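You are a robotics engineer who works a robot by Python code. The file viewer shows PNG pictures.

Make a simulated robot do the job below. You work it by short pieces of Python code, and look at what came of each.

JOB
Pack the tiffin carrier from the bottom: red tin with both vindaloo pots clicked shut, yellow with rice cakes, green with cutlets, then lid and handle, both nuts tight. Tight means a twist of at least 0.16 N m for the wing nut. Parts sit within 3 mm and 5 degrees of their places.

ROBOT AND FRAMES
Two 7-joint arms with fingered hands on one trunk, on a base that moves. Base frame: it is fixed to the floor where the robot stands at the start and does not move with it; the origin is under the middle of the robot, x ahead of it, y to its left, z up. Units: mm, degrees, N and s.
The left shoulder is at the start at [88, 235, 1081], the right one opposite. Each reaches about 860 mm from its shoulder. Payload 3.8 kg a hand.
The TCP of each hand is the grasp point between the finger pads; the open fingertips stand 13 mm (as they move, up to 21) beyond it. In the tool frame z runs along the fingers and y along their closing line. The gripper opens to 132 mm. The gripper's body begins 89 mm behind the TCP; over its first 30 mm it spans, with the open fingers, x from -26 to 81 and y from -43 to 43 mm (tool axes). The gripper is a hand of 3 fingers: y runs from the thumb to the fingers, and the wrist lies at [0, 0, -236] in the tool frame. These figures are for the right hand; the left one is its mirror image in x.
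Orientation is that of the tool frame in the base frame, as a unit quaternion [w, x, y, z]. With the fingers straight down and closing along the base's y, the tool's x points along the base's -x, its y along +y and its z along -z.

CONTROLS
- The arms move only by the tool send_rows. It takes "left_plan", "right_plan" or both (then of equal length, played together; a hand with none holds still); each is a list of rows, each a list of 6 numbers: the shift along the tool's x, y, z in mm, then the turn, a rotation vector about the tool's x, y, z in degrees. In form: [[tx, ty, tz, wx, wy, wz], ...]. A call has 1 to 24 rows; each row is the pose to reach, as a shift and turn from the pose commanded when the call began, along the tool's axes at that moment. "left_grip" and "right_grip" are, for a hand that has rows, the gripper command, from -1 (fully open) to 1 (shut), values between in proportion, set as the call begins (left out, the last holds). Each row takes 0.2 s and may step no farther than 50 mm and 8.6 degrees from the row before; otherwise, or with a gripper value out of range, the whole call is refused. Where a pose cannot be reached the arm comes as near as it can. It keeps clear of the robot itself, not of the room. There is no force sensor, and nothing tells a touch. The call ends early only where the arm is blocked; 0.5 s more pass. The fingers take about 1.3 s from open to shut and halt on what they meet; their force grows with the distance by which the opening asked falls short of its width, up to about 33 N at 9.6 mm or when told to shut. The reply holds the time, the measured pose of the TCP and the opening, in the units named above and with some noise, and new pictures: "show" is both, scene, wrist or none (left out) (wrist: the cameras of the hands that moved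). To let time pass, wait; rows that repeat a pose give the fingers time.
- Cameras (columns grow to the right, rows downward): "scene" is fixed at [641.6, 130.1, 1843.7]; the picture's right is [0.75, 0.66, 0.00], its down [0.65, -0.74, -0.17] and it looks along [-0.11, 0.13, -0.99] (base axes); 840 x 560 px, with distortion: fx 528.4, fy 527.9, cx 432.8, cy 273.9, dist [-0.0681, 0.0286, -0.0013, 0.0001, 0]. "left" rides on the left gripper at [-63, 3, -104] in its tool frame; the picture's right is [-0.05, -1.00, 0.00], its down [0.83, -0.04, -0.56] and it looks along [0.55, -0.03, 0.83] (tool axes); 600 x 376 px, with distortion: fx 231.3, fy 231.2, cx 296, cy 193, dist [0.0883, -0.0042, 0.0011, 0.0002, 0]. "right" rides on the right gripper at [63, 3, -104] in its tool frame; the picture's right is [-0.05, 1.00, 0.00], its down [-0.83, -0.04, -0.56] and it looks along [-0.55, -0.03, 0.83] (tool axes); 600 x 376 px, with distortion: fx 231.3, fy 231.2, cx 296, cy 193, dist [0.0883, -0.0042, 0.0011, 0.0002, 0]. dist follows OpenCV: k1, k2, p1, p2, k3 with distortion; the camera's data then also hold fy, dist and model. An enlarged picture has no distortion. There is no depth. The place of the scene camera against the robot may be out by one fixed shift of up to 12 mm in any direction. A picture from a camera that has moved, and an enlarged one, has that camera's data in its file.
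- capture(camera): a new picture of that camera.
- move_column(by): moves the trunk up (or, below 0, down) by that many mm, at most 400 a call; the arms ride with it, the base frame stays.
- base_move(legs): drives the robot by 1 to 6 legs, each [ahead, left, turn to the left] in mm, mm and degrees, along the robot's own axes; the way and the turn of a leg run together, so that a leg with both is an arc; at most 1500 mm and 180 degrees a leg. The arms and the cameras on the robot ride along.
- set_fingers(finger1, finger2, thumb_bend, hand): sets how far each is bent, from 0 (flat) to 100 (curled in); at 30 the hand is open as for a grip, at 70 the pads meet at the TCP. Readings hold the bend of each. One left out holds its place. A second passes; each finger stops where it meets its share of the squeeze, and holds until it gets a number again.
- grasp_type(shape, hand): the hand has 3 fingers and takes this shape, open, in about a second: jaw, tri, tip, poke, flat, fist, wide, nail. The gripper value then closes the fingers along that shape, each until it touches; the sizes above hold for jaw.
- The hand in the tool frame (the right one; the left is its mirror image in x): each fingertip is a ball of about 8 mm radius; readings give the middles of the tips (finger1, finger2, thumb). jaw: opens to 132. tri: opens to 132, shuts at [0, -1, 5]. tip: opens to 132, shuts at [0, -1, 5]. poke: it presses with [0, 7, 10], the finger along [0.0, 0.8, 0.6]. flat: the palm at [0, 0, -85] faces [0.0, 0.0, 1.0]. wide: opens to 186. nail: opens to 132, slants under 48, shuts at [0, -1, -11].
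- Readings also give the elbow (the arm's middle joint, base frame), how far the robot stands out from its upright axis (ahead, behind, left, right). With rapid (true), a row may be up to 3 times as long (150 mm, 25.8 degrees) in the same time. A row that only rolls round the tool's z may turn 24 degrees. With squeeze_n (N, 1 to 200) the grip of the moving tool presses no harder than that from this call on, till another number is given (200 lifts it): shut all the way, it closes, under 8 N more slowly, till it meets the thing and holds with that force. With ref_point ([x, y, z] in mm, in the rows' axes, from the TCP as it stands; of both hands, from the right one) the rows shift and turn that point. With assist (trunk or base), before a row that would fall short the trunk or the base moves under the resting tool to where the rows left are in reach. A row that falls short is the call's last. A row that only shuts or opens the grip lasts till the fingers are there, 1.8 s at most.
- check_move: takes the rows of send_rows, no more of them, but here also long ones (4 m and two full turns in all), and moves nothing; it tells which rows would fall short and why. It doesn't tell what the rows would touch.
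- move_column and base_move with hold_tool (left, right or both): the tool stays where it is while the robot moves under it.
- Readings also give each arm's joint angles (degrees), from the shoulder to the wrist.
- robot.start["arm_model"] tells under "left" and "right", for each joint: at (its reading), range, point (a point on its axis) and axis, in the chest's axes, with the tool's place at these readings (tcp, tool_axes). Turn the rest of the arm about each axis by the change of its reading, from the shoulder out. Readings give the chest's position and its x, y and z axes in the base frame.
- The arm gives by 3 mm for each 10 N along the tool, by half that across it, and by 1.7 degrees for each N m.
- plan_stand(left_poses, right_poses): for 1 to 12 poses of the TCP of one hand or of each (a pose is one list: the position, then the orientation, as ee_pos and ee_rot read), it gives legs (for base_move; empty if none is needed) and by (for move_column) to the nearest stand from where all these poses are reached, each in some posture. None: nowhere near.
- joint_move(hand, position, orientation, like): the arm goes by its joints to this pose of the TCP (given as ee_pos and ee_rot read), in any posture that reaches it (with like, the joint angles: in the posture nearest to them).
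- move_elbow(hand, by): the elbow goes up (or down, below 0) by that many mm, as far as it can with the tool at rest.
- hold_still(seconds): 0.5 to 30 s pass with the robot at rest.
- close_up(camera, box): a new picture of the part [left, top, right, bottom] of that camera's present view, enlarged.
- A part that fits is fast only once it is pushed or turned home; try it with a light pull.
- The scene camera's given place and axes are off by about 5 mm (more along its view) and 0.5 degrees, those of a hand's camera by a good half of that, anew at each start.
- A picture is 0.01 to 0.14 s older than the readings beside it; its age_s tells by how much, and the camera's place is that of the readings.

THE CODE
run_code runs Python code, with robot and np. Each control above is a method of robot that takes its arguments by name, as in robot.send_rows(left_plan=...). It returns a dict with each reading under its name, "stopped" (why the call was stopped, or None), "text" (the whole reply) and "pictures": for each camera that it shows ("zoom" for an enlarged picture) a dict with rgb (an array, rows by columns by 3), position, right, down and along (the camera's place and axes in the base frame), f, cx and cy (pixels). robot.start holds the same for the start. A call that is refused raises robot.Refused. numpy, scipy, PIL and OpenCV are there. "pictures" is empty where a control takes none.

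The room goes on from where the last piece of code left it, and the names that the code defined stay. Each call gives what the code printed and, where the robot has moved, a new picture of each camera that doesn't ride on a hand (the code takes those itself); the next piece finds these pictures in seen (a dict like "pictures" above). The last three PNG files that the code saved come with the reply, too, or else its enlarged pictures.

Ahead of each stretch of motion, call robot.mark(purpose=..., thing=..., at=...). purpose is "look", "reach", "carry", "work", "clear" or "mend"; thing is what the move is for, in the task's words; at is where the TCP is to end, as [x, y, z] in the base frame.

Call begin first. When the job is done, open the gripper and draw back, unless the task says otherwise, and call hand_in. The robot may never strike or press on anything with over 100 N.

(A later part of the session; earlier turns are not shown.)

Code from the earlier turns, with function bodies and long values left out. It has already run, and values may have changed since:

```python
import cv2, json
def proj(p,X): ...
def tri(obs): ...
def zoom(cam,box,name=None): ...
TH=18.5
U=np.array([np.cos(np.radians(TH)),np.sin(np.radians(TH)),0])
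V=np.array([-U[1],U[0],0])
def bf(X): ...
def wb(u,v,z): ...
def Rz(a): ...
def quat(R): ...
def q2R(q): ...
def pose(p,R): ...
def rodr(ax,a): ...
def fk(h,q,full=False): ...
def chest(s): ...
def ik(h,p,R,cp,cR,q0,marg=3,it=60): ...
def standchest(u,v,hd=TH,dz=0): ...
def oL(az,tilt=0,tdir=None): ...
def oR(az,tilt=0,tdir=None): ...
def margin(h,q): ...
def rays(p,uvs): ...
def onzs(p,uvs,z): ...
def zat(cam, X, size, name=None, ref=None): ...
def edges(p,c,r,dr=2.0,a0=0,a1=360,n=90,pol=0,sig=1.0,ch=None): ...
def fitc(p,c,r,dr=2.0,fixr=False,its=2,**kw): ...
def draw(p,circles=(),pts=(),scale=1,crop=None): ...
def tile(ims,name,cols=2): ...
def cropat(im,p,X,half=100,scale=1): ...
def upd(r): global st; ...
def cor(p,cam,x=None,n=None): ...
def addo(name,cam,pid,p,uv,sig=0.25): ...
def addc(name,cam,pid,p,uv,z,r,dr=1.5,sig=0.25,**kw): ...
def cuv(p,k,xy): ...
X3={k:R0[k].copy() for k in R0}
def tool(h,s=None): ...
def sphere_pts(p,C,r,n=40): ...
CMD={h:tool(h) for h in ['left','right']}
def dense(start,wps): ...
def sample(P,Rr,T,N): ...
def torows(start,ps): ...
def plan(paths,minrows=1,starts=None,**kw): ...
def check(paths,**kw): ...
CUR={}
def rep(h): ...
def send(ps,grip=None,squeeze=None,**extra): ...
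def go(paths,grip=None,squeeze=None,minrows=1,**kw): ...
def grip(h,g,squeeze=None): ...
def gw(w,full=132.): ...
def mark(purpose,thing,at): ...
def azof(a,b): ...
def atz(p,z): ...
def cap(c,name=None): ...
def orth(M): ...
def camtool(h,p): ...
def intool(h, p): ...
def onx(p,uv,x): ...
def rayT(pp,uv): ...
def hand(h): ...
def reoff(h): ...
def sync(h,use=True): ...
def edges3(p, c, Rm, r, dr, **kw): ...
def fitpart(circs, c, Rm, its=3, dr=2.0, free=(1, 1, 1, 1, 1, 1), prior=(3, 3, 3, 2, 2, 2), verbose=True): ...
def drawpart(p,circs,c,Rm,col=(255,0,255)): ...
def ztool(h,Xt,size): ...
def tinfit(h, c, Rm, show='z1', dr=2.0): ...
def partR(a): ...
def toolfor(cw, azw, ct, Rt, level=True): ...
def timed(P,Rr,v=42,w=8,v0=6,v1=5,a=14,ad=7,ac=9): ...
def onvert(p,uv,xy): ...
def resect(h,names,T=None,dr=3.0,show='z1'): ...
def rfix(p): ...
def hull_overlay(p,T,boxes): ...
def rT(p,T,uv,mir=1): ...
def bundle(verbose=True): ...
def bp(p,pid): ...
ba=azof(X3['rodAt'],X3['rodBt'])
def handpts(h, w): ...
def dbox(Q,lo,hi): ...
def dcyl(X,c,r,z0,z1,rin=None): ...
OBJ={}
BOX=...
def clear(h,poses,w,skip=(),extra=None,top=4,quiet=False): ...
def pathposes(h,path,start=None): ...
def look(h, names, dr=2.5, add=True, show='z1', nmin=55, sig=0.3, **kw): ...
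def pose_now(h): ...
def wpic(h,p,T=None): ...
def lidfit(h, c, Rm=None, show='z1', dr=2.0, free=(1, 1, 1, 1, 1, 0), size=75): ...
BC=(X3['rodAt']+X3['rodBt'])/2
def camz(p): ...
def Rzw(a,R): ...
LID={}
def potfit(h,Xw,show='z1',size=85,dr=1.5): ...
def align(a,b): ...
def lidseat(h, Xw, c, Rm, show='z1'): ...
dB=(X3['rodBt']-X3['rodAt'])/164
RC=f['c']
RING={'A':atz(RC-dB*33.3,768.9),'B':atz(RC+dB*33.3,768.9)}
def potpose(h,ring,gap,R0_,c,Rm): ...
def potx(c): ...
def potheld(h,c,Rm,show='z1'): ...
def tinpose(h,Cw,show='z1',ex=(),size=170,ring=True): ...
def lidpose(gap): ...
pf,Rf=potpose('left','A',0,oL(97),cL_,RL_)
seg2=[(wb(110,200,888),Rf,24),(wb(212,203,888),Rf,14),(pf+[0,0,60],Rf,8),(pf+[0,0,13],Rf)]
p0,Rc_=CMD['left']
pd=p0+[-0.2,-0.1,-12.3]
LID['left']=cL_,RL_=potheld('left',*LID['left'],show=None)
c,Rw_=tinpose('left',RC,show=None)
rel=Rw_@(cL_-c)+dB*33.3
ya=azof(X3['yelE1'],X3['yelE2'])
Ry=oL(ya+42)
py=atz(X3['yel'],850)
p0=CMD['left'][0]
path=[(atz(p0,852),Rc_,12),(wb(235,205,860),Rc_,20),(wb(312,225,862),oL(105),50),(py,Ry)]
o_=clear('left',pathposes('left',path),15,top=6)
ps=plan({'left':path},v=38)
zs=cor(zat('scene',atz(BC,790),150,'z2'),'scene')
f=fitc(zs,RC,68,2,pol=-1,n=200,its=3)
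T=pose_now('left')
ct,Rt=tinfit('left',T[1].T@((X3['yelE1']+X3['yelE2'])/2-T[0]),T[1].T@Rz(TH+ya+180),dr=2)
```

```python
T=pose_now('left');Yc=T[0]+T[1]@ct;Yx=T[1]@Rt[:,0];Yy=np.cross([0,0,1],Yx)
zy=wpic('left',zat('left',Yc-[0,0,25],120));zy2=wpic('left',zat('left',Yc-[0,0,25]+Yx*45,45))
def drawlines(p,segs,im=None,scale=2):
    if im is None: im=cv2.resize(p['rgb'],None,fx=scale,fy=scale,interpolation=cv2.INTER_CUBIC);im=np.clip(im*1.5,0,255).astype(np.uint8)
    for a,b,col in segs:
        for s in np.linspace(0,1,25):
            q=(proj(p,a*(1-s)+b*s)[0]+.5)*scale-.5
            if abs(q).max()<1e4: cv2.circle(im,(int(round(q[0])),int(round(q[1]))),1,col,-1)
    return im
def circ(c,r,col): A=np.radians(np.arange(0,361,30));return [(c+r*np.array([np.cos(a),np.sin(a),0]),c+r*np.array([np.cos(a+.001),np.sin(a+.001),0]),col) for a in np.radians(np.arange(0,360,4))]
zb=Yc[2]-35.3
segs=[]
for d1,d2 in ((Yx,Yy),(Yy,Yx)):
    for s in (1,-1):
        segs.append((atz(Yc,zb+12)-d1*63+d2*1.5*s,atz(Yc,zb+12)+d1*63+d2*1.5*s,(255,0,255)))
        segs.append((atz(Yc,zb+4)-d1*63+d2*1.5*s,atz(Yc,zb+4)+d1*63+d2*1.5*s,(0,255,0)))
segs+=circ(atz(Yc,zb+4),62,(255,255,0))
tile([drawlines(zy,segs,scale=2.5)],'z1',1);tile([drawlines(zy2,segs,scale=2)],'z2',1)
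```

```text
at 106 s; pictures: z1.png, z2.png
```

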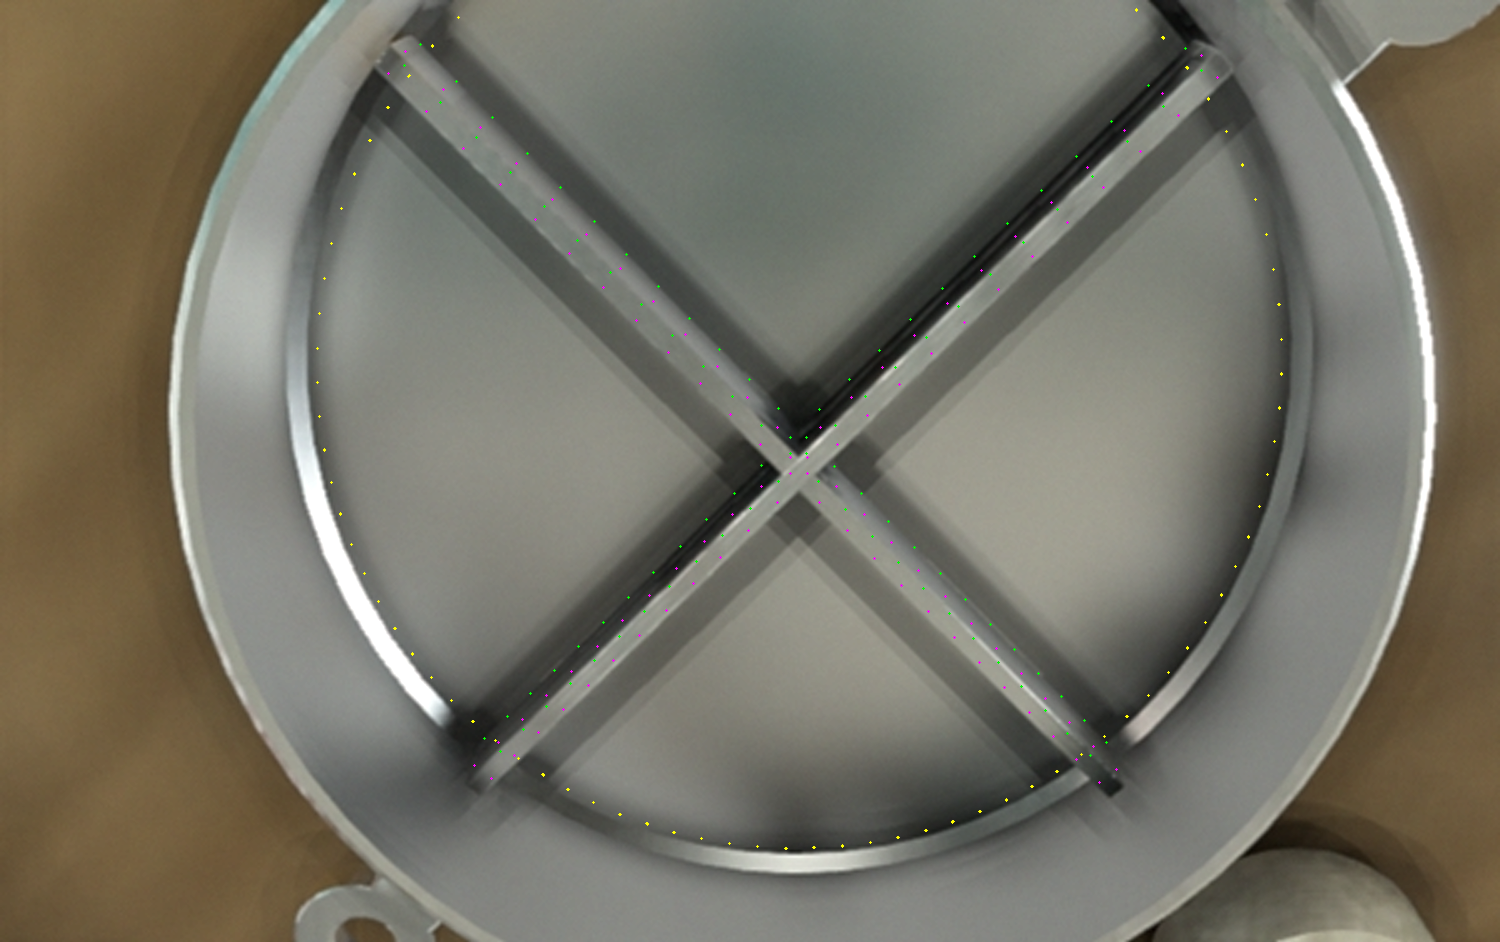

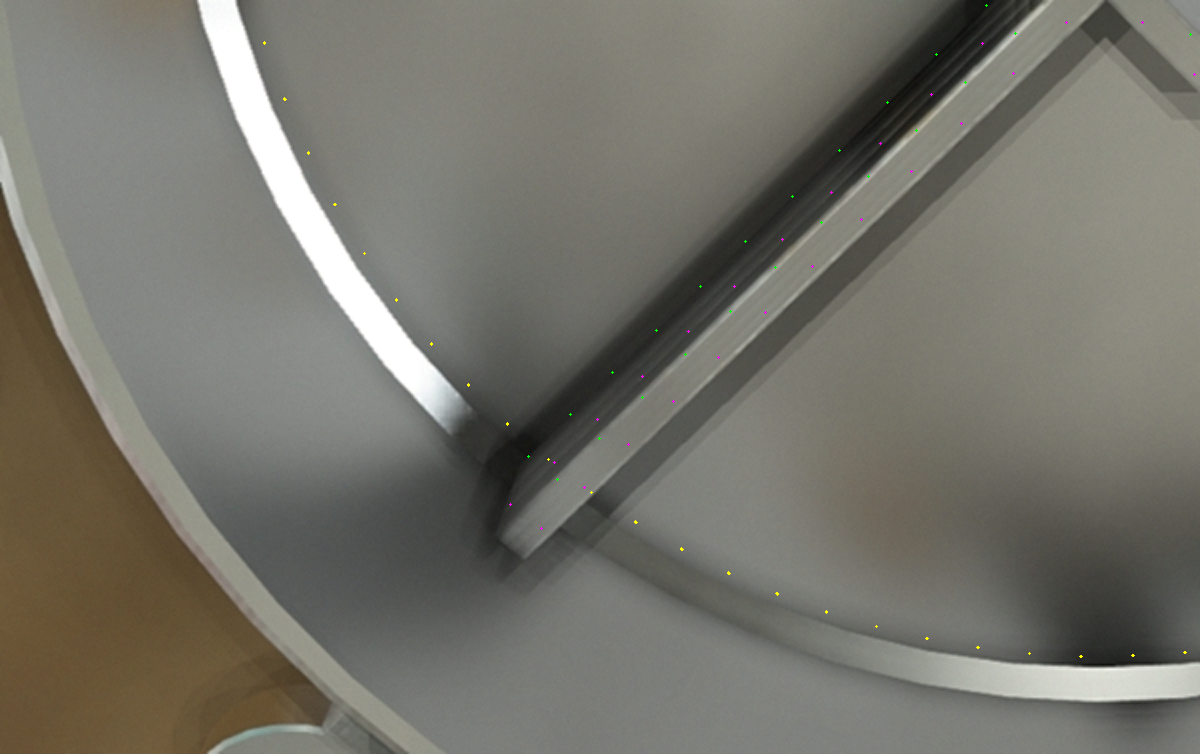

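```python
def tin_down(name,ct,Rt):
    T=pose_now('left');w=CMD['left'][0]+T[1]@ct;Rg=CMD['left'][1];pg=w-T[1]@np.array([0,-0.5,-7.6])
    p0=CMD['left'][0];mark('reach',name,pg)
    path=[(atz(pg,p0[2]-12),Rg,8),(pg,Rg)]
    clear('left',pathposes('left',path),152,top=5)
    go({'left':path},grip={'left':gw(152,186)},v=16,v1=4,ad=4);hand('left');sync('left')
    ct,Rt=tinfit('left',np.array([0,-0.5,-7.6]),Rt,dr=2,show=None)
    if np.abs(ct[:2]-[0,-.5]).max()<2.2:
        grip('left',gw(119,186),squeeze=200);hand('left');sync('left',False)
        ct,Rt=tinfit('left',ct+[0.7,0,1.2],Rt,dr=2.5)
    return ct,Rt
ct,Rt=tin_down('yellow tin',ct,Rt)
cap('left','left')
```

```text
clear left [('yel', 1.9), ('board', 22.3), ('cut3', 36.5), ('yelE1', 39.2), ('yelE2', 46.5)]
left at [278.  437.3 784.6] err [ 1.58  0.03 -1.39] [ 0.06 -0.09 -0.04] w 149.2 q [98.4, 61.7, -72.6, 92.6, -93.1, 83.0, 97.0]
left clock 107.4 w 149.2 bend [22.0, 22.0, 19.0] [[-12.2, 83.1, -0.3], [12.2, 83.1, -0.1], [0.5, -83.8, -1.2]]
left cam [ 1.1   0.09 -0.89] read [ 1.58  0.03 -1.39] rot [ 0.08 -0.09  0.04]
  fit [(60, 59, 0.09), (57, 55, 0.01), (28, 27, -0.04), (39, 34, -0.1), (153, 136, -0.01)]
  in tool [-0.15 -1.94 -7.47] up [0.0055, -0.0098, -0.9999] ear az 42.07
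left at [277.5 437.4 785.9] err [ 1.01 -0.11 -0.08] [ 0.31 -0.37 -0.05] w 127.4 q [98.5, 61.8, -72.5, 92.9, -93.3, 83.1, 97.2]
left clock 108.7 w 127.4 bend [32.0, 31.0, 31.0] [[-12.0, 72.3, 4.8], [12.1, 72.4, 5.0], [0.6, -76.3, 2.1]]
left cam [ 1.46 -0.83  1.44] read [ 1.01 -0.11 -0.08] rot [ 0.25 -0.37 -0.06]
  fit [(60, 59, 0.09), (55, 53, 0.01), (27, 25, -0.06), (38, 30, -0.11), (143, 119, -0.01)]
  in tool [ 0.08 -0.97 -5.46] up [0.0081, -0.0145, -0.9999] ear az 42.01
at 109 s; pictures: scene, z1.png, left.png
```

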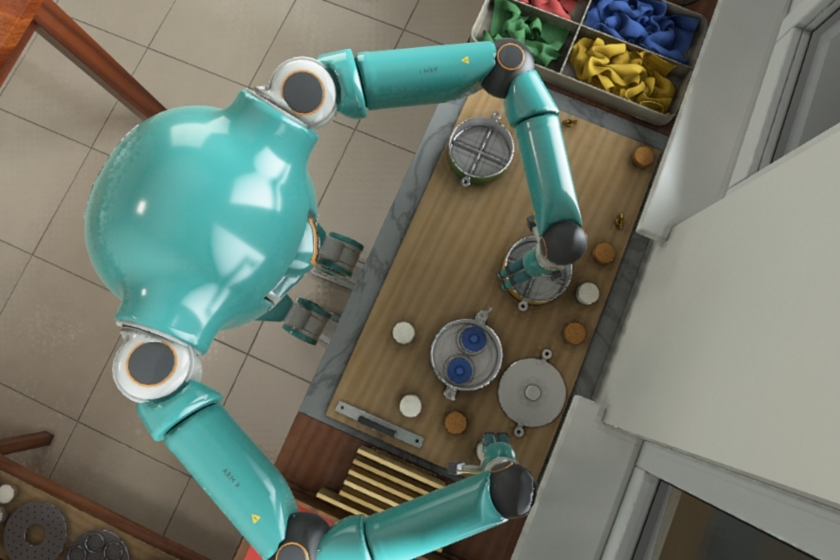

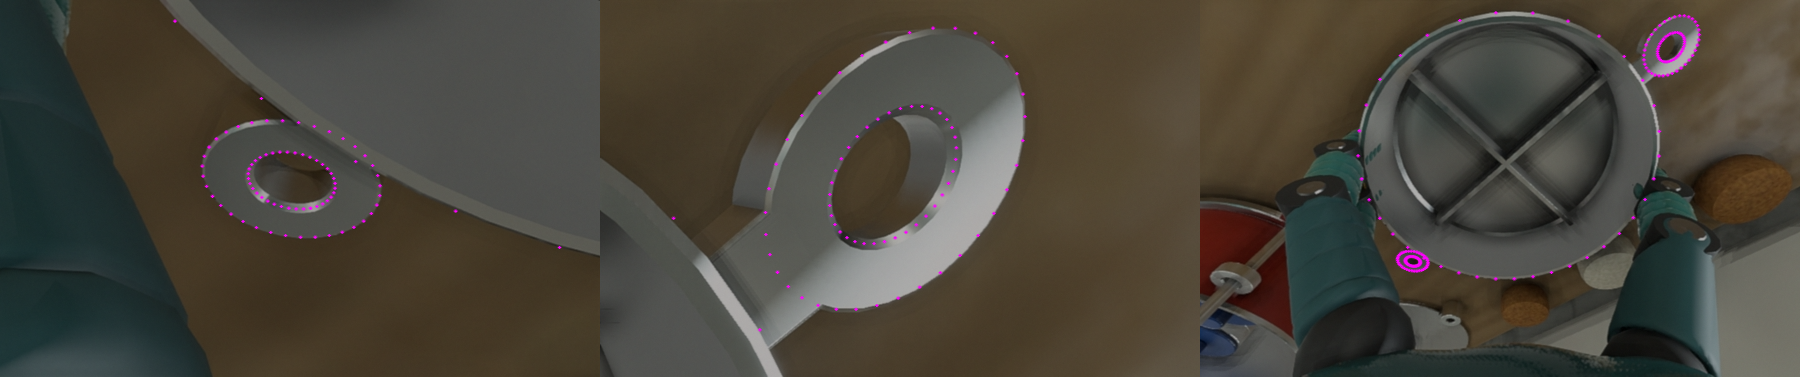

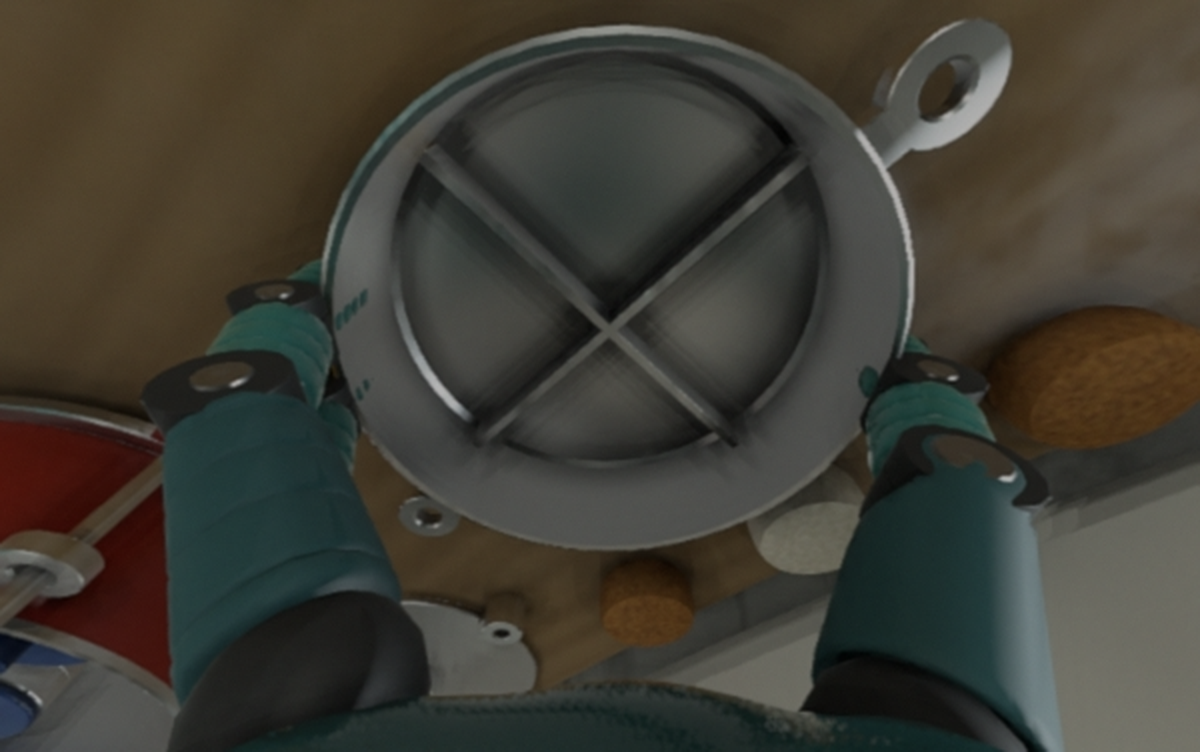

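```python
mark('carry','yellow tin',atz(BC,850))
go({'left':[(CMD['left'][0]+[0,0,27],CMD['left'][1])]});hand('left');sync('left')
ct,Rt=tinfit('left',ct,Rt,dr=3)
```

```text
left at [277.5 440.  810.8] err [ 0.21  2.39 -2.18] [ 0.01 -0.17 -0.02] w 127.1 q [100.4, 62.7, -71.3, 93.2, -91.3, 85.7, 97.0]
left clock 109.8 w 127.1 bend [31.0, 31.0, 31.0] [[-12.2, 72.1, 4.8], [12.5, 72.6, 3.9], [0.1, -73.9, 3.7]]
left cam [1.04 0.64 0.4 ] read [ 0.21  2.39 -2.18] rot [ 0.01 -0.15 -0.05]
  fit [(60, 55, 0.05), (58, 57, 0.04), (30, 22, -0.11), (40, 38, -0.1), (133, 106, -0.04)]
  in tool [ 0.09 -0.14 -5.02] up [0.0167, -0.0228, -0.9996] ear az 42.03
at 110 s; pictures: scene, z1.png
```

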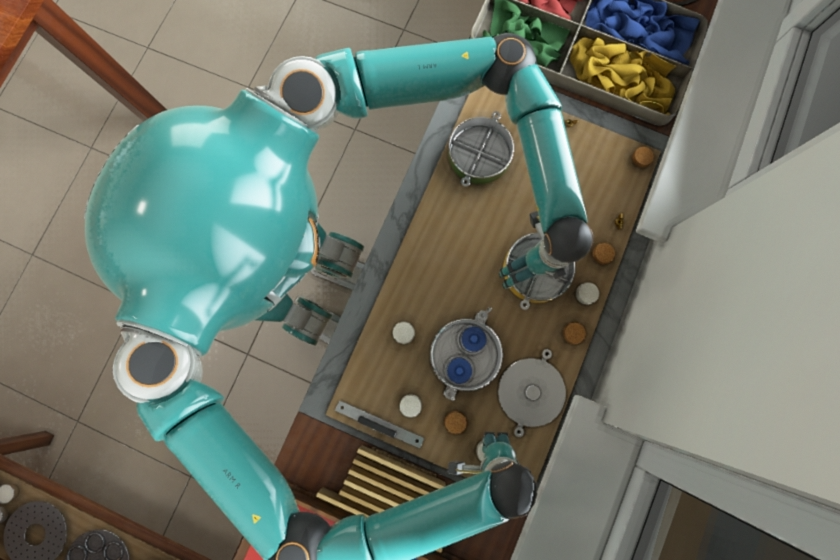

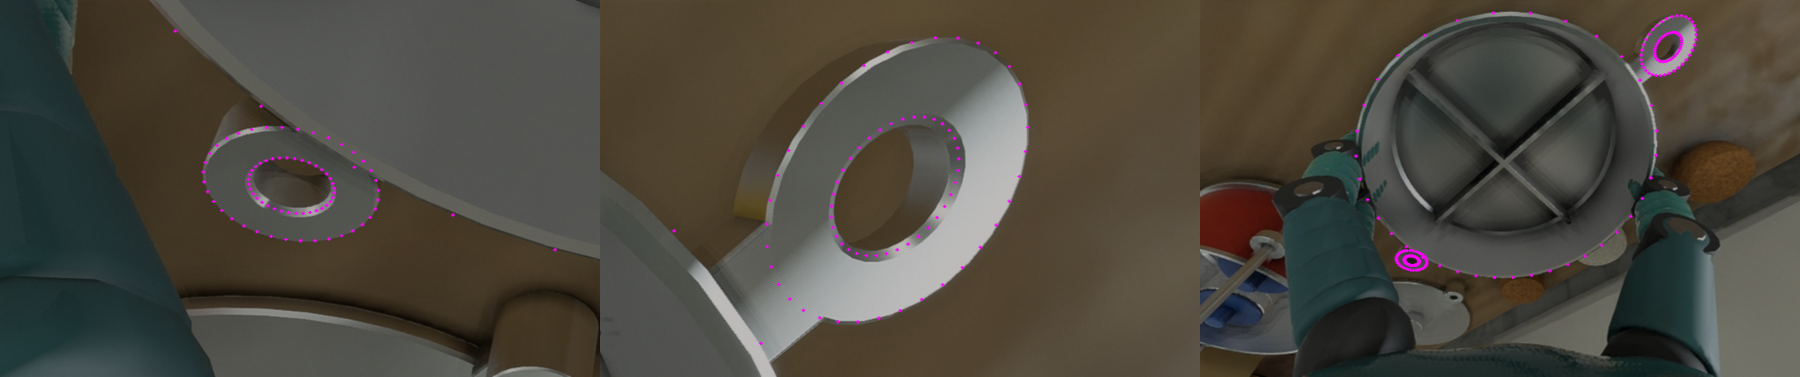

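```python
def tin_over(name,ct,Rt,via):
    pp,Rp=toolfor(atz(BC,957),ba+180,ct,Rt)
    path=via+[(atz(pp,992),Rp,20),(pp,Rp)]
    ex=[list(ct+Rt@[60*np.cos(a),60*np.sin(a),zz])+[8] for a in np.arange(0,6.28,.2) for zz in (-27.3,-15,-2)]
    o_=clear('left',pathposes('left',path),126,extra=ex,top=5,skip=('yel','yelE1','yelE2') if name[0]=='y' else ('gr','grE1','grE2'));r=check({'left':path})
    assert 'every row' in r['text'] and o_[0][1]>5
    mark('carry',name,pp);go({'left':path},v=42);hand('left');sync('left')
    return tinfit('left',ct,Rt,dr=2,show=None)
def earcheck(ct,Rt):
    T=pose_now('left');eAw=T[0]+T[1]@(ct+Rt@[82,0,0]);eBw=T[0]+T[1]@(ct+Rt@[-82,0,0])
    za=cor(zat('scene',X3['rodAt'],60),'scene');eA=fitc(za,eAw,9.45,2.5,its=3,pol=-1);print('A: scene',eA['c']-X3['rodAt'],eA['r'],eA['n'],'hand',eAw-X3['rodAt'])
    imA=cv2.resize(cropat(draw(za,[(X3['rodAt'],3),(eA['c'],eA['r'])]),za,X3['rodAt'],70),None,fx=5,fy=5,interpolation=cv2.INTER_CUBIC)
    zb=wpic('left',zat('left',X3['rodBth'],30,ref=wpic('left',CUR['left'])));print('B: hand',eBw-X3['rodBt'])
    imB=draw(zb,[(atz(X3['rodBt'],zz),3.05) for zz in (X3['rodBt'][2],X3['rodBth'][2],885)],scale=2)
    tile([imA,imB],'z1',2);return eA,zb,eBw
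ct,Rt=tin_over('yellow tin',ct,Rt,[(wb(275,425,960),CMD['left'][1],50),(wb(250,370,992),CMD['left'][1],40)])
eA,zb,eBw=earcheck(ct,Rt)
```

```text
clear left [('rodAt', 10.9), ('rodBt', 11.2), ('board', 23.5), ('rice4', 28.7), ('cut3', 54.9)]
17 rows; every row is in reach
left fingertips at the last pose, as now bent (base frame): [[630.0, 134.0, 948.0], [650.0, 122.0, 948.0], [713.0, 255.0, 948.0]]
left at [210.  223.8 951.7] err [ 0.01  0.64 -0.28] [-0.16  0.28 -0.01] w 127.2 q [121.9, 37.7, -68.6, 87.7, -81.0, 98.6, 121.8]
left clock 113.4 w 127.2 bend [31.0, 31.0, 31.0] [[-12.2, 72.1, 4.8], [12.5, 72.6, 3.9], [0.1, -73.9, 3.7]]
left cam [ 0.32 -0.07  0.31] read [ 0.01  0.64 -0.28] rot [-0.1   0.26 -0.02]
  fit [(60, 48, 0.01), (60, 55, 0.04), (40, 38, 0.14), (34, 34, -0.09), (126, 114, 0.01)]
  in tool [ 0.28 -0.16 -5.14] up [0.0217, -0.0252, -0.9994] ear az 41.95
A: scene [ 0.22 -0.53 16.44] 9.472258766060714 82 hand [ 0.46  0.12 16.44]
B: hand [ 0.25  0.11 16.27]
at 113 s; pictures: scene
```

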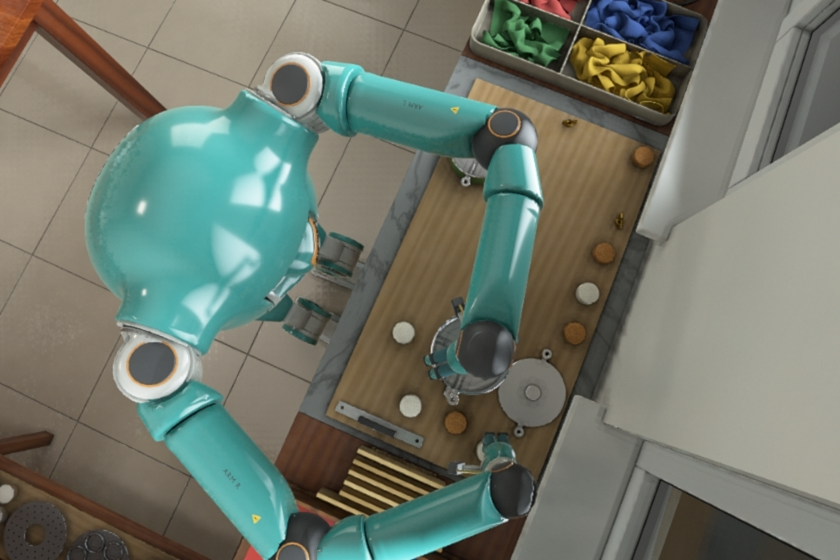

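```python
import inspect
print(CMD['left'], bf(CMD['left'][0]))
print(OBJ.keys(), BOX.keys() if hasattr(BOX,'keys') else BOX)
print(ct,Rt)
```

```text
(array([675.93, 190.89, 952.03]), array([[ 0.87, -0.5 , -0.  ],
       [-0.5 , -0.87, -0.  ],
       [-0.  ,  0.  , -1.  ]])) [209.94 223.25 952.03]
dict_keys(['rice1', 'rice2', 'rice3', 'rice4', 'cut1', 'cut2', 'cut3', 'cut4', 'yel', 'gr', 'stack', 'lid', 'lidknob', 'rodAt', 'rodBt', 'lidE1', 'lidE2', 'yelE1', 'yelE2', 'grE1', 'grE2', 'nut1', 'nut2', 'potB', 'potA']) dict_keys(['sillR', 'sillL', 'wall', 'rack', 'bin', 'handle'])
[ 0.28 -0.16 -5.14] [[ 0.74  0.67  0.02]
 [ 0.67 -0.74 -0.03]
 [-0.    0.03 -1.  ]]
at 113 s; pictures: none, as the robot has not moved
```

View /workdir/runs/start0/z1.png

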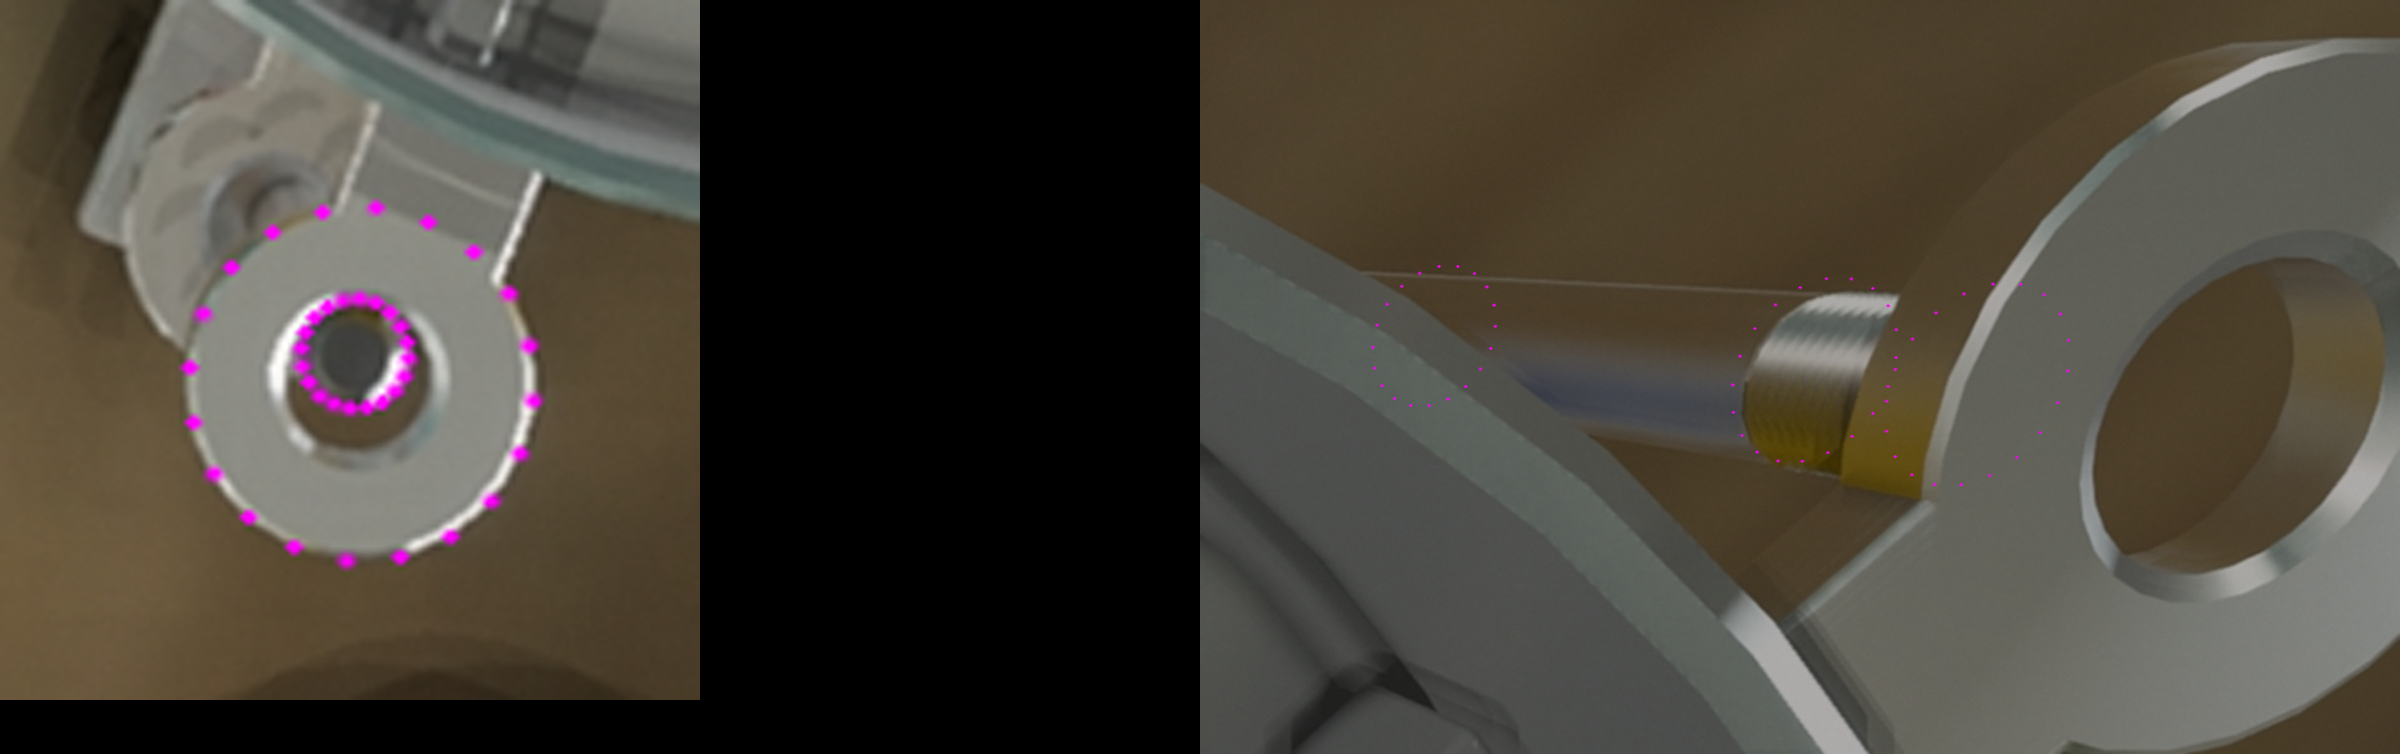

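```python
p0,R0=CMD['left'];d=np.array([-0.2,0.4,0])
mark('carry','yellow tin',atz(p0+d,848))
ps=[(p0+d-[0,0,dz],R0) for dz in (3,8,12,16,20,24,28)]
send({'left':ps});hand('left');sync('left',False)
ct2,Rt2=tinfit('left',ct,Rt,dr=2)
```

```text
left at [210.8 225.9 924.6] err [0.17 2.41 0.57] [-0.14  0.21  0.14] w 127.1 q [119.4, 37.5, -69.9, 88.8, -83.1, 96.3, 122.0]
left clock 115.1 w 127.1 bend [31.0, 31.0, 31.0] [[-12.2, 72.1, 4.8], [12.5, 72.6, 3.9], [0.6, -74.4, 4.4]]
left cam [0.73 0.92 0.9 ] read [0.17 2.41 0.57] rot [-0.07  0.17  0.1 ]
  fit [(51, 40, 0.04), (60, 56, 0.01), (35, 34, 0.02), (36, 35, -0.11), (129, 108, 0.02)]
  in tool [ 0.31 -0.09 -5.17] up [0.017, -0.0173, -0.9997] ear az 41.93
at 115 s; pictures: scene, z1.png
```

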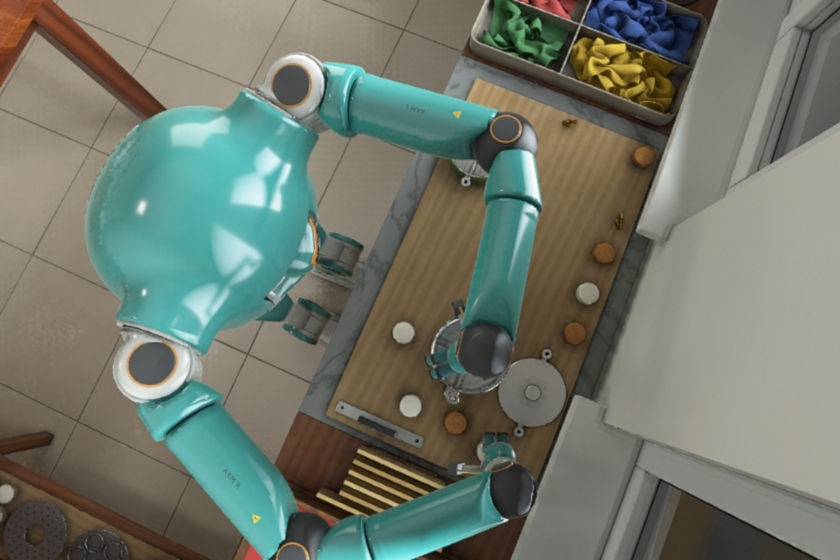

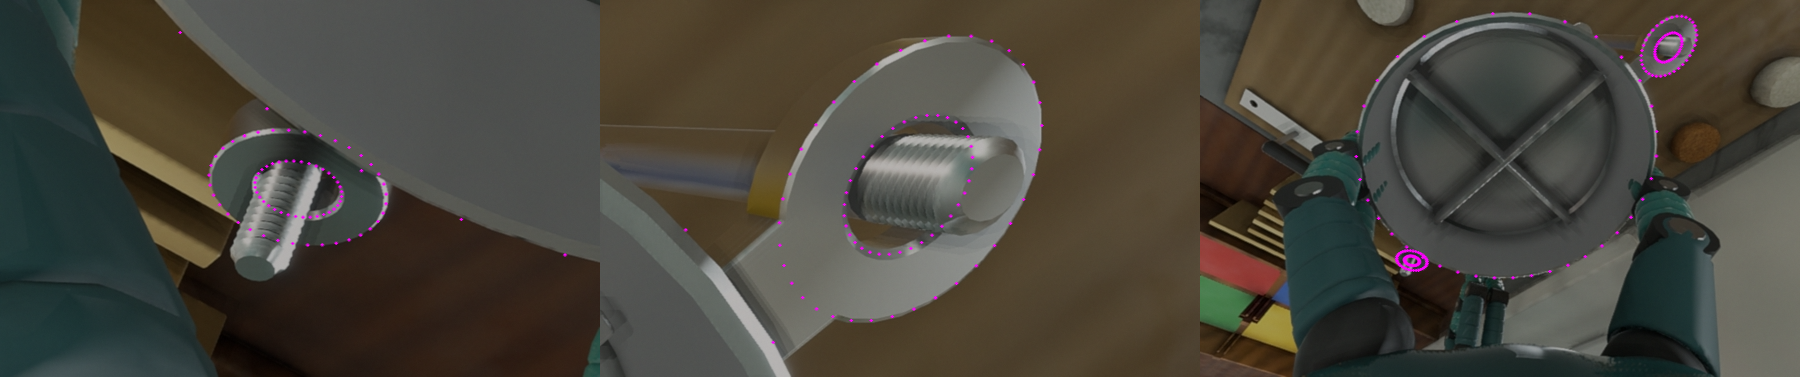

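```python
p0,R0=CMD['left']
go({'left':[(atz(p0,847.3),R0)]},v=22,v1=3,ad=4);hand('left');sync('left',False)
ct3,Rt3=tinfit('left',ct2,Rt2,dr=2.5)
T=pose_now('left');print('ear top',bf(T[0]+T[1]@ct3))
```

```text
left at [210.7 222.7 854.2] err [ 1.07 -0.69  6.9 ] [ 0.38 -0.52  0.14] w 126.8 q [113.4, 36.1, -73.7, 90.6, -89.7, 90.4, 122.9]
left clock 116.8 w 126.8 bend [32.0, 31.0, 31.0] [[-12.2, 72.1, 4.8], [11.7, 72.1, 4.9], [0.4, -75.1, 3.3]]
left cam [ 1.32 -1.01  6.4 ] read [ 1.07 -0.69  6.9 ] rot [ 0.37 -0.52  0.1 ]
  fit [(51, 45, 0.03), (52, 50, 0.0), (29, 27, -0.02), (31, 31, -0.11), (114, 90, 0.02)]
  in tool [ 0.28 -0.42 -5.35] up [0.0074, -0.0117, -0.9999] ear az 41.95
ear top [211.01 222.8  857.97]
at 117 s; pictures: scene, z1.png
```

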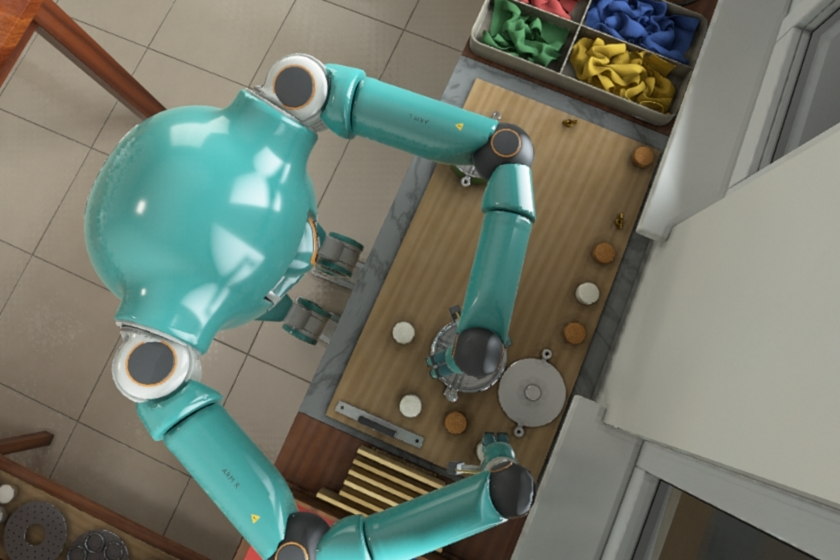

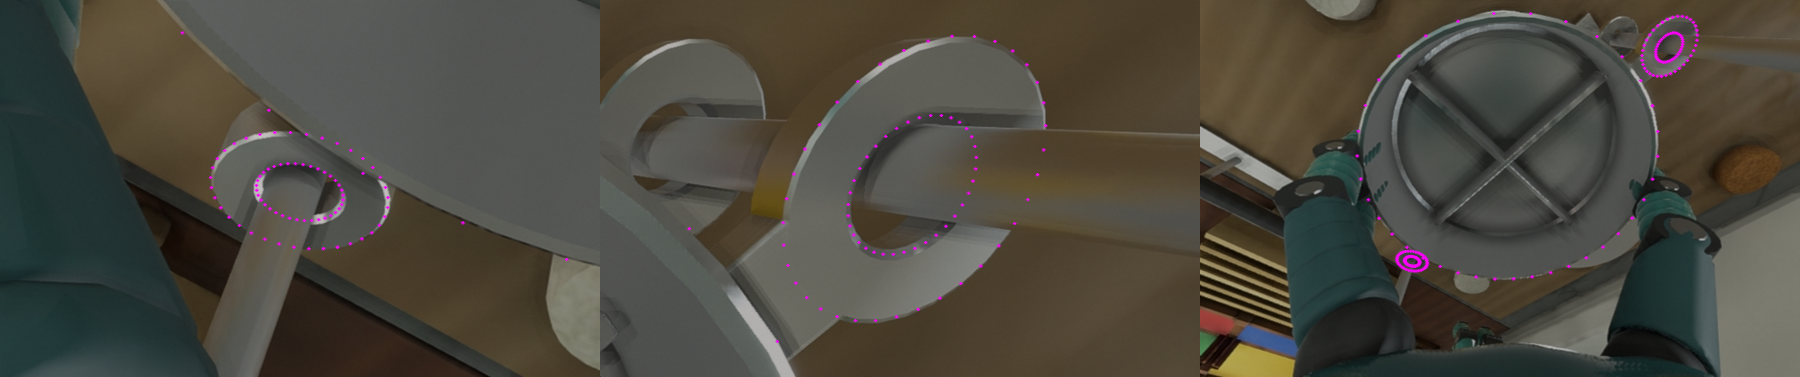

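```python
print({k:(bf(v[0]).round(1).tolist() if len(v[0])==3 else v[0],v[1:]) for k,v in OBJ.items() if k in('potA','potB','stack','yel','gr','lid','lidknob','lidE1')})
print({k:bf(v).round(1).tolist() for k,v in X3.items()})
p=cap('right','z2')
z=zat('right',atz(BC,822)-0*U,200,'z3')
```

```text
{'yel': ([278.9, 438.6, 796.1], (68, np.float64(757.4343921779638), np.float64(798.7899284457402), 66)), 'gr': ([75.8, 634.0, 795.9], (68, np.float64(757.4343921779638), np.float64(798.7899284457402), 66)), 'stack': ([209.1, 222.6, 821.4], (68, np.float64(757.4299284457402), 821.5, 65.3)), 'lid': ([362.0, 205.2, 757.7], (68, np.float64(757.4343921779638), np.float64(760.7899284457402), None)), 'lidknob': ([362.0, 205.2, 757.7], (15, np.float64(757.4343921779638), np.float64(773.7899284457402), None)), 'lidE1': ([364.1, 123.2, 770.2], (9.5, np.float64(757.4343921779638), np.float64(772.9591473167746), None)), 'potB': ([209.3, 255.9, 768.9], (24.6, 769, 808, None)), 'potA': ([208.9, 189.4, 768.9], (24.6, 769, 808, None))}
{'rodA': [212.3, 138.4, 763.0], 'rodB': [212.7, 302.9, 763.0], 'rodAt': [209.5, 141.2, 940.8], 'rodBt': [210.4, 305.2, 940.8], 'yelE1': [278.7, 356.8, 792.8], 'yelE2': [279.5, 520.8, 792.8], 'yelC': [282.3, 436.7, 765.0], 'redE1': [181.7, 668.9, 809.1], 'redE2': [345.9, 667.9, 809.1], 'ring1': [232.6, 666.9, 762.0], 'ring2': [299.9, 666.4, 762.0], 'grE1': [73.7, 552.3, 792.8], 'grE2': [78.3, 716.3, 792.8], 'blue1': [132.8, 761.0, 775.0], 'blue2': [411.9, 674.3, 775.0], 'nut1': [230.5, 775.5, 765.0], 'nut2': [405.6, 606.5, 765.0], 'cut4': [404.9, 762.2, 778.3], 'cut3': [396.9, 527.4, 778.3], 'cut2': [397.2, 348.1, 778.3], 'cut1': [241.8, 92.0, 778.3], 'rice4': [394.5, 435.5, 779.0], 'rice1': [77.4, 215.2, 781.4], 'rice2': [147.2, 87.4, 781.4], 'rice3': [321.0,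 64.8, 781.4], 'pot1': [67.9, 131.1, 792.7], 'pot2': [397.8, 62.5, 792.7], 'lid': [362.1, 205.3, 760.5], 'lidE1': [364.1, 123.3, 773.0], 'lidE2': [360.1, 287.3, 773.0], 'h1': [21.6, 29.5, 760.9], 'h2': [185.7, 28.2, 761.0], 'base': [210.0, 223.2, 764.3], 'red': [263.9, 668.5, 815.1], 'yel': [279.1, 438.8, 798.9], 'gr': [76.0, 634.3, 798.8], 'handle': [105.7, 24.9, 759.0], 'blue1d': [131.7, 762.8, 765.9], 'red2': [231.3, 613.7, 812.0], 'red2E1': [151.9, 603.5, 806.0], 'red2E2': [313.8, 633.0, 806.0], 'rodBth': [210.4, 305.2, 928.1], 'earA1': [211.6, 136.3, 957.5], 'blue2d': [409.0, 675.9, 765.9], 'blue3d': [100.7, 375.4, 766.0], 'blue4d': [122.6, 759.6, 766.0]}
at 117 s; pictures: z2.png, z3.png
```

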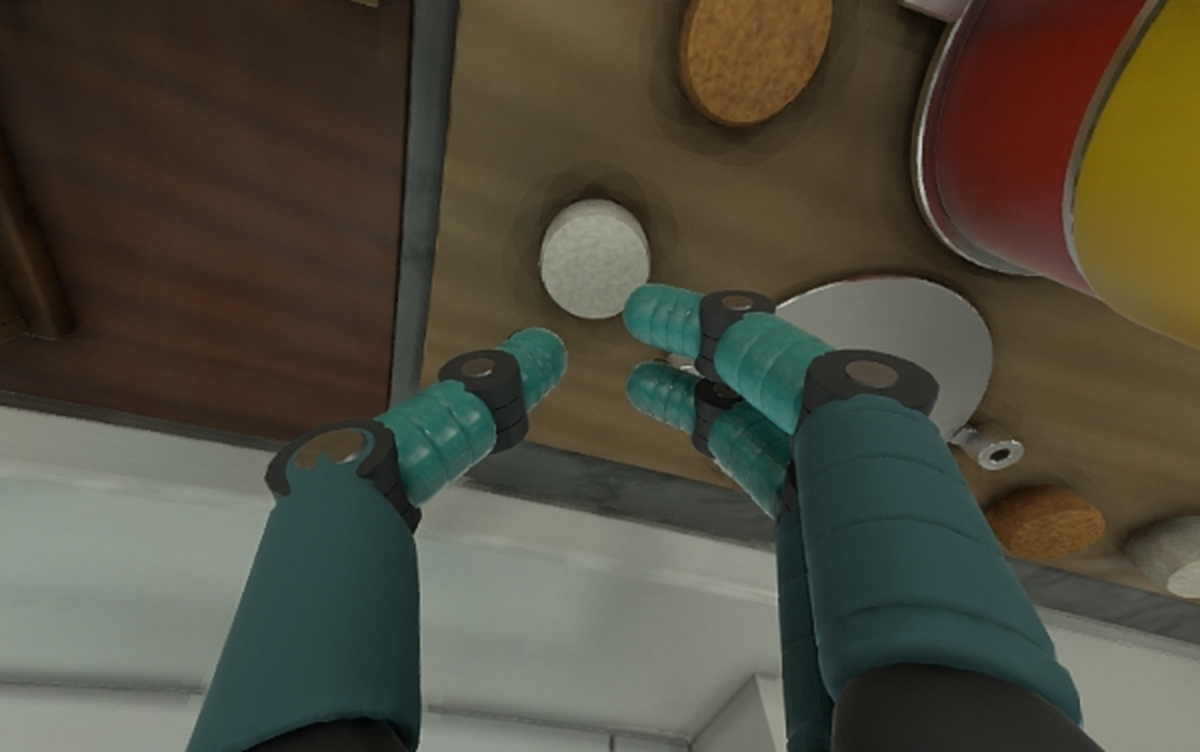

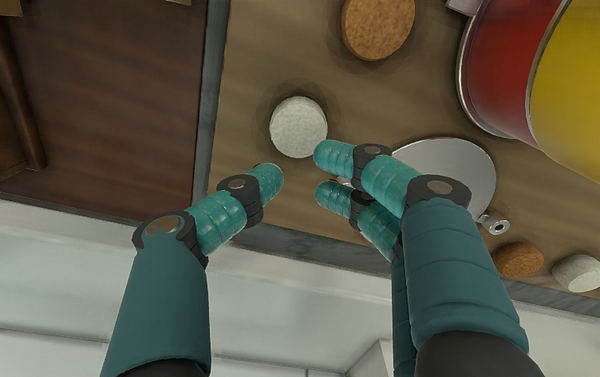

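```python
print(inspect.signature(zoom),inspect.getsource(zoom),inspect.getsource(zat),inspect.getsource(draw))
z=zoom('right',[500,40,600,170],'z2')
z=wpic('right',z)
cv2.imwrite('z3.png',cv2.cvtColor(draw(z,[(atz(RC,821.5),68),(atz(RC,821.5),65.3)],scale=2),cv2.COLOR_RGB2BGR))
```

```text
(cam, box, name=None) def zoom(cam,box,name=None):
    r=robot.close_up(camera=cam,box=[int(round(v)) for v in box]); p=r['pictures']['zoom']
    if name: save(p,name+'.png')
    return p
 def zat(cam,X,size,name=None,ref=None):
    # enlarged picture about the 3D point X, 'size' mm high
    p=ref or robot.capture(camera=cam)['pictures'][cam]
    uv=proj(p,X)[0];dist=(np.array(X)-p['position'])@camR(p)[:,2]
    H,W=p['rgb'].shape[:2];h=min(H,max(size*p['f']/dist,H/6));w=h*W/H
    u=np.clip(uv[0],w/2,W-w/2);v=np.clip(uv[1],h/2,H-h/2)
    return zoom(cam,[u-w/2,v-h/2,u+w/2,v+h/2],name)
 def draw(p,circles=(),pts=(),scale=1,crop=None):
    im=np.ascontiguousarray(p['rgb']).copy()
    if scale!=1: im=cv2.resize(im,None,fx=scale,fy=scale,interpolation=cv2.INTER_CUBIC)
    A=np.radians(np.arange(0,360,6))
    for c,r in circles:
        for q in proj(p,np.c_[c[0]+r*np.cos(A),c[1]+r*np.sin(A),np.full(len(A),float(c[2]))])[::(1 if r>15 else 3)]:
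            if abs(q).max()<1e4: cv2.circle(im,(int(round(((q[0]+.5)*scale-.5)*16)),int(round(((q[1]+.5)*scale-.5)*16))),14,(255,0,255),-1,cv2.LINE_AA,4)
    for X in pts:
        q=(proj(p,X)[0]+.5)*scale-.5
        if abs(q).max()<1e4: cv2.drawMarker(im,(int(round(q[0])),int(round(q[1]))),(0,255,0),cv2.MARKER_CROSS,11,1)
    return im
at 117 s; pictures: z2.png, z3.png
```

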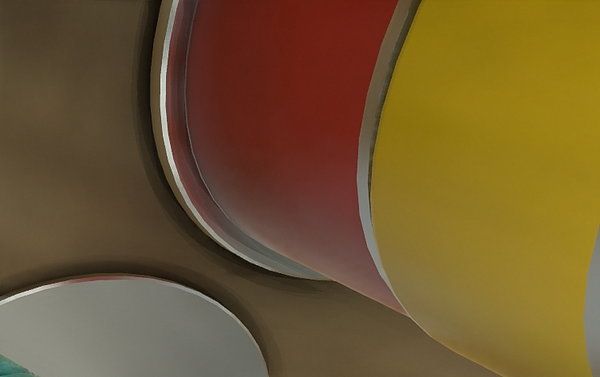

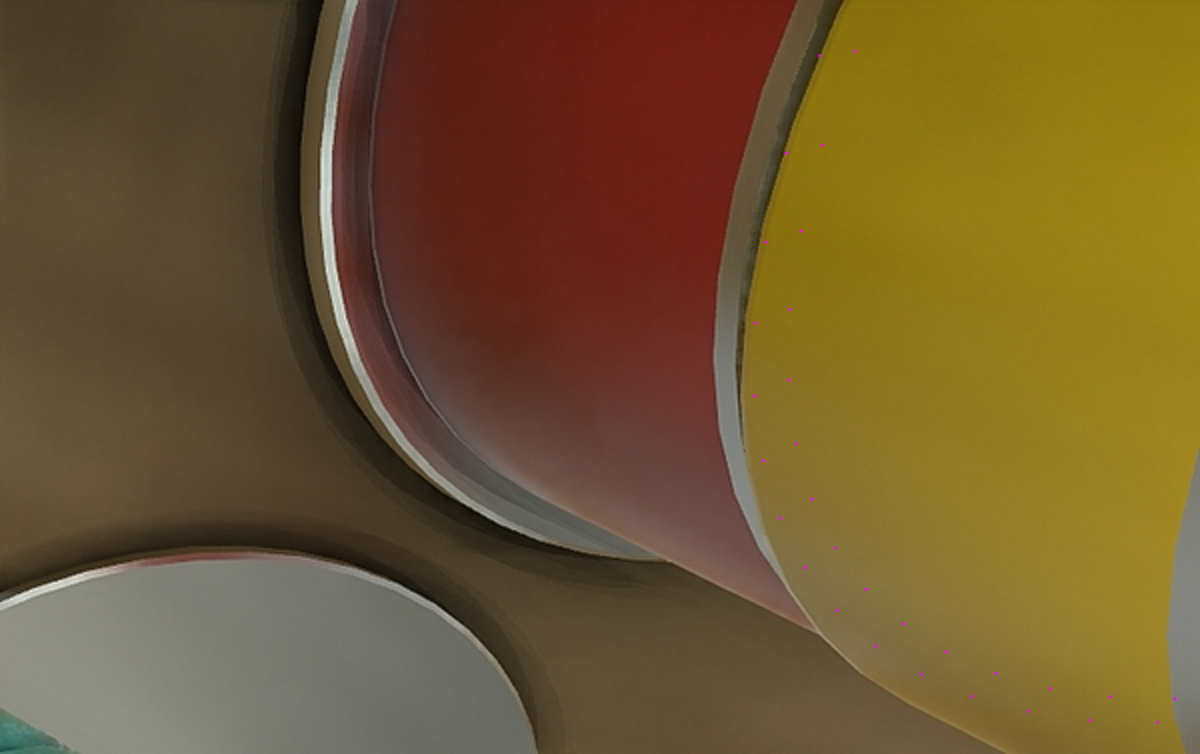

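```python
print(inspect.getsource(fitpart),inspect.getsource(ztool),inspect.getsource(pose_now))
cr=ct3+np.array([0,0,43.])
zb=ztool('left',cr+Rt3@[-82,0,0]-[0,0,12],42)
Rl=partR(41.95)
circs=[(zb,(-82,0,0),9.4,dict(a0=40,a1=320,n=80)),(zb,(-82,0,0),4.6,dict(n=60,dr=1.0,w=.7))]
c,_=fitpart(circs,cr,Rl,dr=2,free=(1,1,1,0,0,0),prior=(3,3,3,1,1,1))
T=pose_now('left')
eR=c+Rl@[-82,0,0];eY=ct3+Rt3@[-82,0,0]
print('red ear',eR,'yel ear',eY,'diff board',(lambda d:[d@U,d@V,d[2]])(T[1]@(eY-eR)))
print(bf(T[0]+T[1]@eR),bf(T[0]+T[1]@eY))
tile([cv2.resize(drawpart(zb,circs,c,Rl),None,fx=2,fy=2,interpolation=cv2.INTER_CUBIC)],'z1',1)
za=cor(zat('scene',X3['rodAt'],60),'scene');tile([cv2.resize(cropat(za['rgb'],za,atz(X3['rodAt'],860),70),None,fx=5,fy=5,interpolation=cv2.INTER_CUBIC)],'z2',1)
```

```text
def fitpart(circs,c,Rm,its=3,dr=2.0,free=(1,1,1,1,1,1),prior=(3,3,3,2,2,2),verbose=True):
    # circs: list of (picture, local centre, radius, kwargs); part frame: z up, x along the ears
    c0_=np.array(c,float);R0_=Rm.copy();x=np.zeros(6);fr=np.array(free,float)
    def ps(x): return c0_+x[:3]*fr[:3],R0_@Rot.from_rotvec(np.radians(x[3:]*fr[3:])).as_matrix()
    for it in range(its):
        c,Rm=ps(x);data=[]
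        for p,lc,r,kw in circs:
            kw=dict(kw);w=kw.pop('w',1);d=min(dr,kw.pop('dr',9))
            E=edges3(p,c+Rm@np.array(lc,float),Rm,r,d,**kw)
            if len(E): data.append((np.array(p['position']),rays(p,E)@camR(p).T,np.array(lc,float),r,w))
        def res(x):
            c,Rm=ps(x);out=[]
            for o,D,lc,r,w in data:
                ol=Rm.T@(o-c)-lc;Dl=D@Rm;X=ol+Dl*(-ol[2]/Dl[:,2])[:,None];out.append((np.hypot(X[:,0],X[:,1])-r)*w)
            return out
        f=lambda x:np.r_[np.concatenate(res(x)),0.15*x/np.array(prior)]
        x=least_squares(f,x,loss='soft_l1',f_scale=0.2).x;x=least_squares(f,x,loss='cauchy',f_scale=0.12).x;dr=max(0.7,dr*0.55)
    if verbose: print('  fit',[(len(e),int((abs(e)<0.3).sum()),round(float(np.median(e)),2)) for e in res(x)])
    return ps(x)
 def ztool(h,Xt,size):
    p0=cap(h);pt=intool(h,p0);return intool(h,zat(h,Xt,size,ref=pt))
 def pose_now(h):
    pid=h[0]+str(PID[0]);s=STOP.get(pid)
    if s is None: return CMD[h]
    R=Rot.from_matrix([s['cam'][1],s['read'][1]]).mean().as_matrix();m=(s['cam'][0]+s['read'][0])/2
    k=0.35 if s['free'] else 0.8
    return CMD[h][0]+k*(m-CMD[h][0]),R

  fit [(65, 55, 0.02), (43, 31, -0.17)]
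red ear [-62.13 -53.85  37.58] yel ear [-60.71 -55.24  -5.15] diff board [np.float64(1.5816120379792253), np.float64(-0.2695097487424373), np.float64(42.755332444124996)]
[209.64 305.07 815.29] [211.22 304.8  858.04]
at 117 s; pictures: z1.png, z2.png
```

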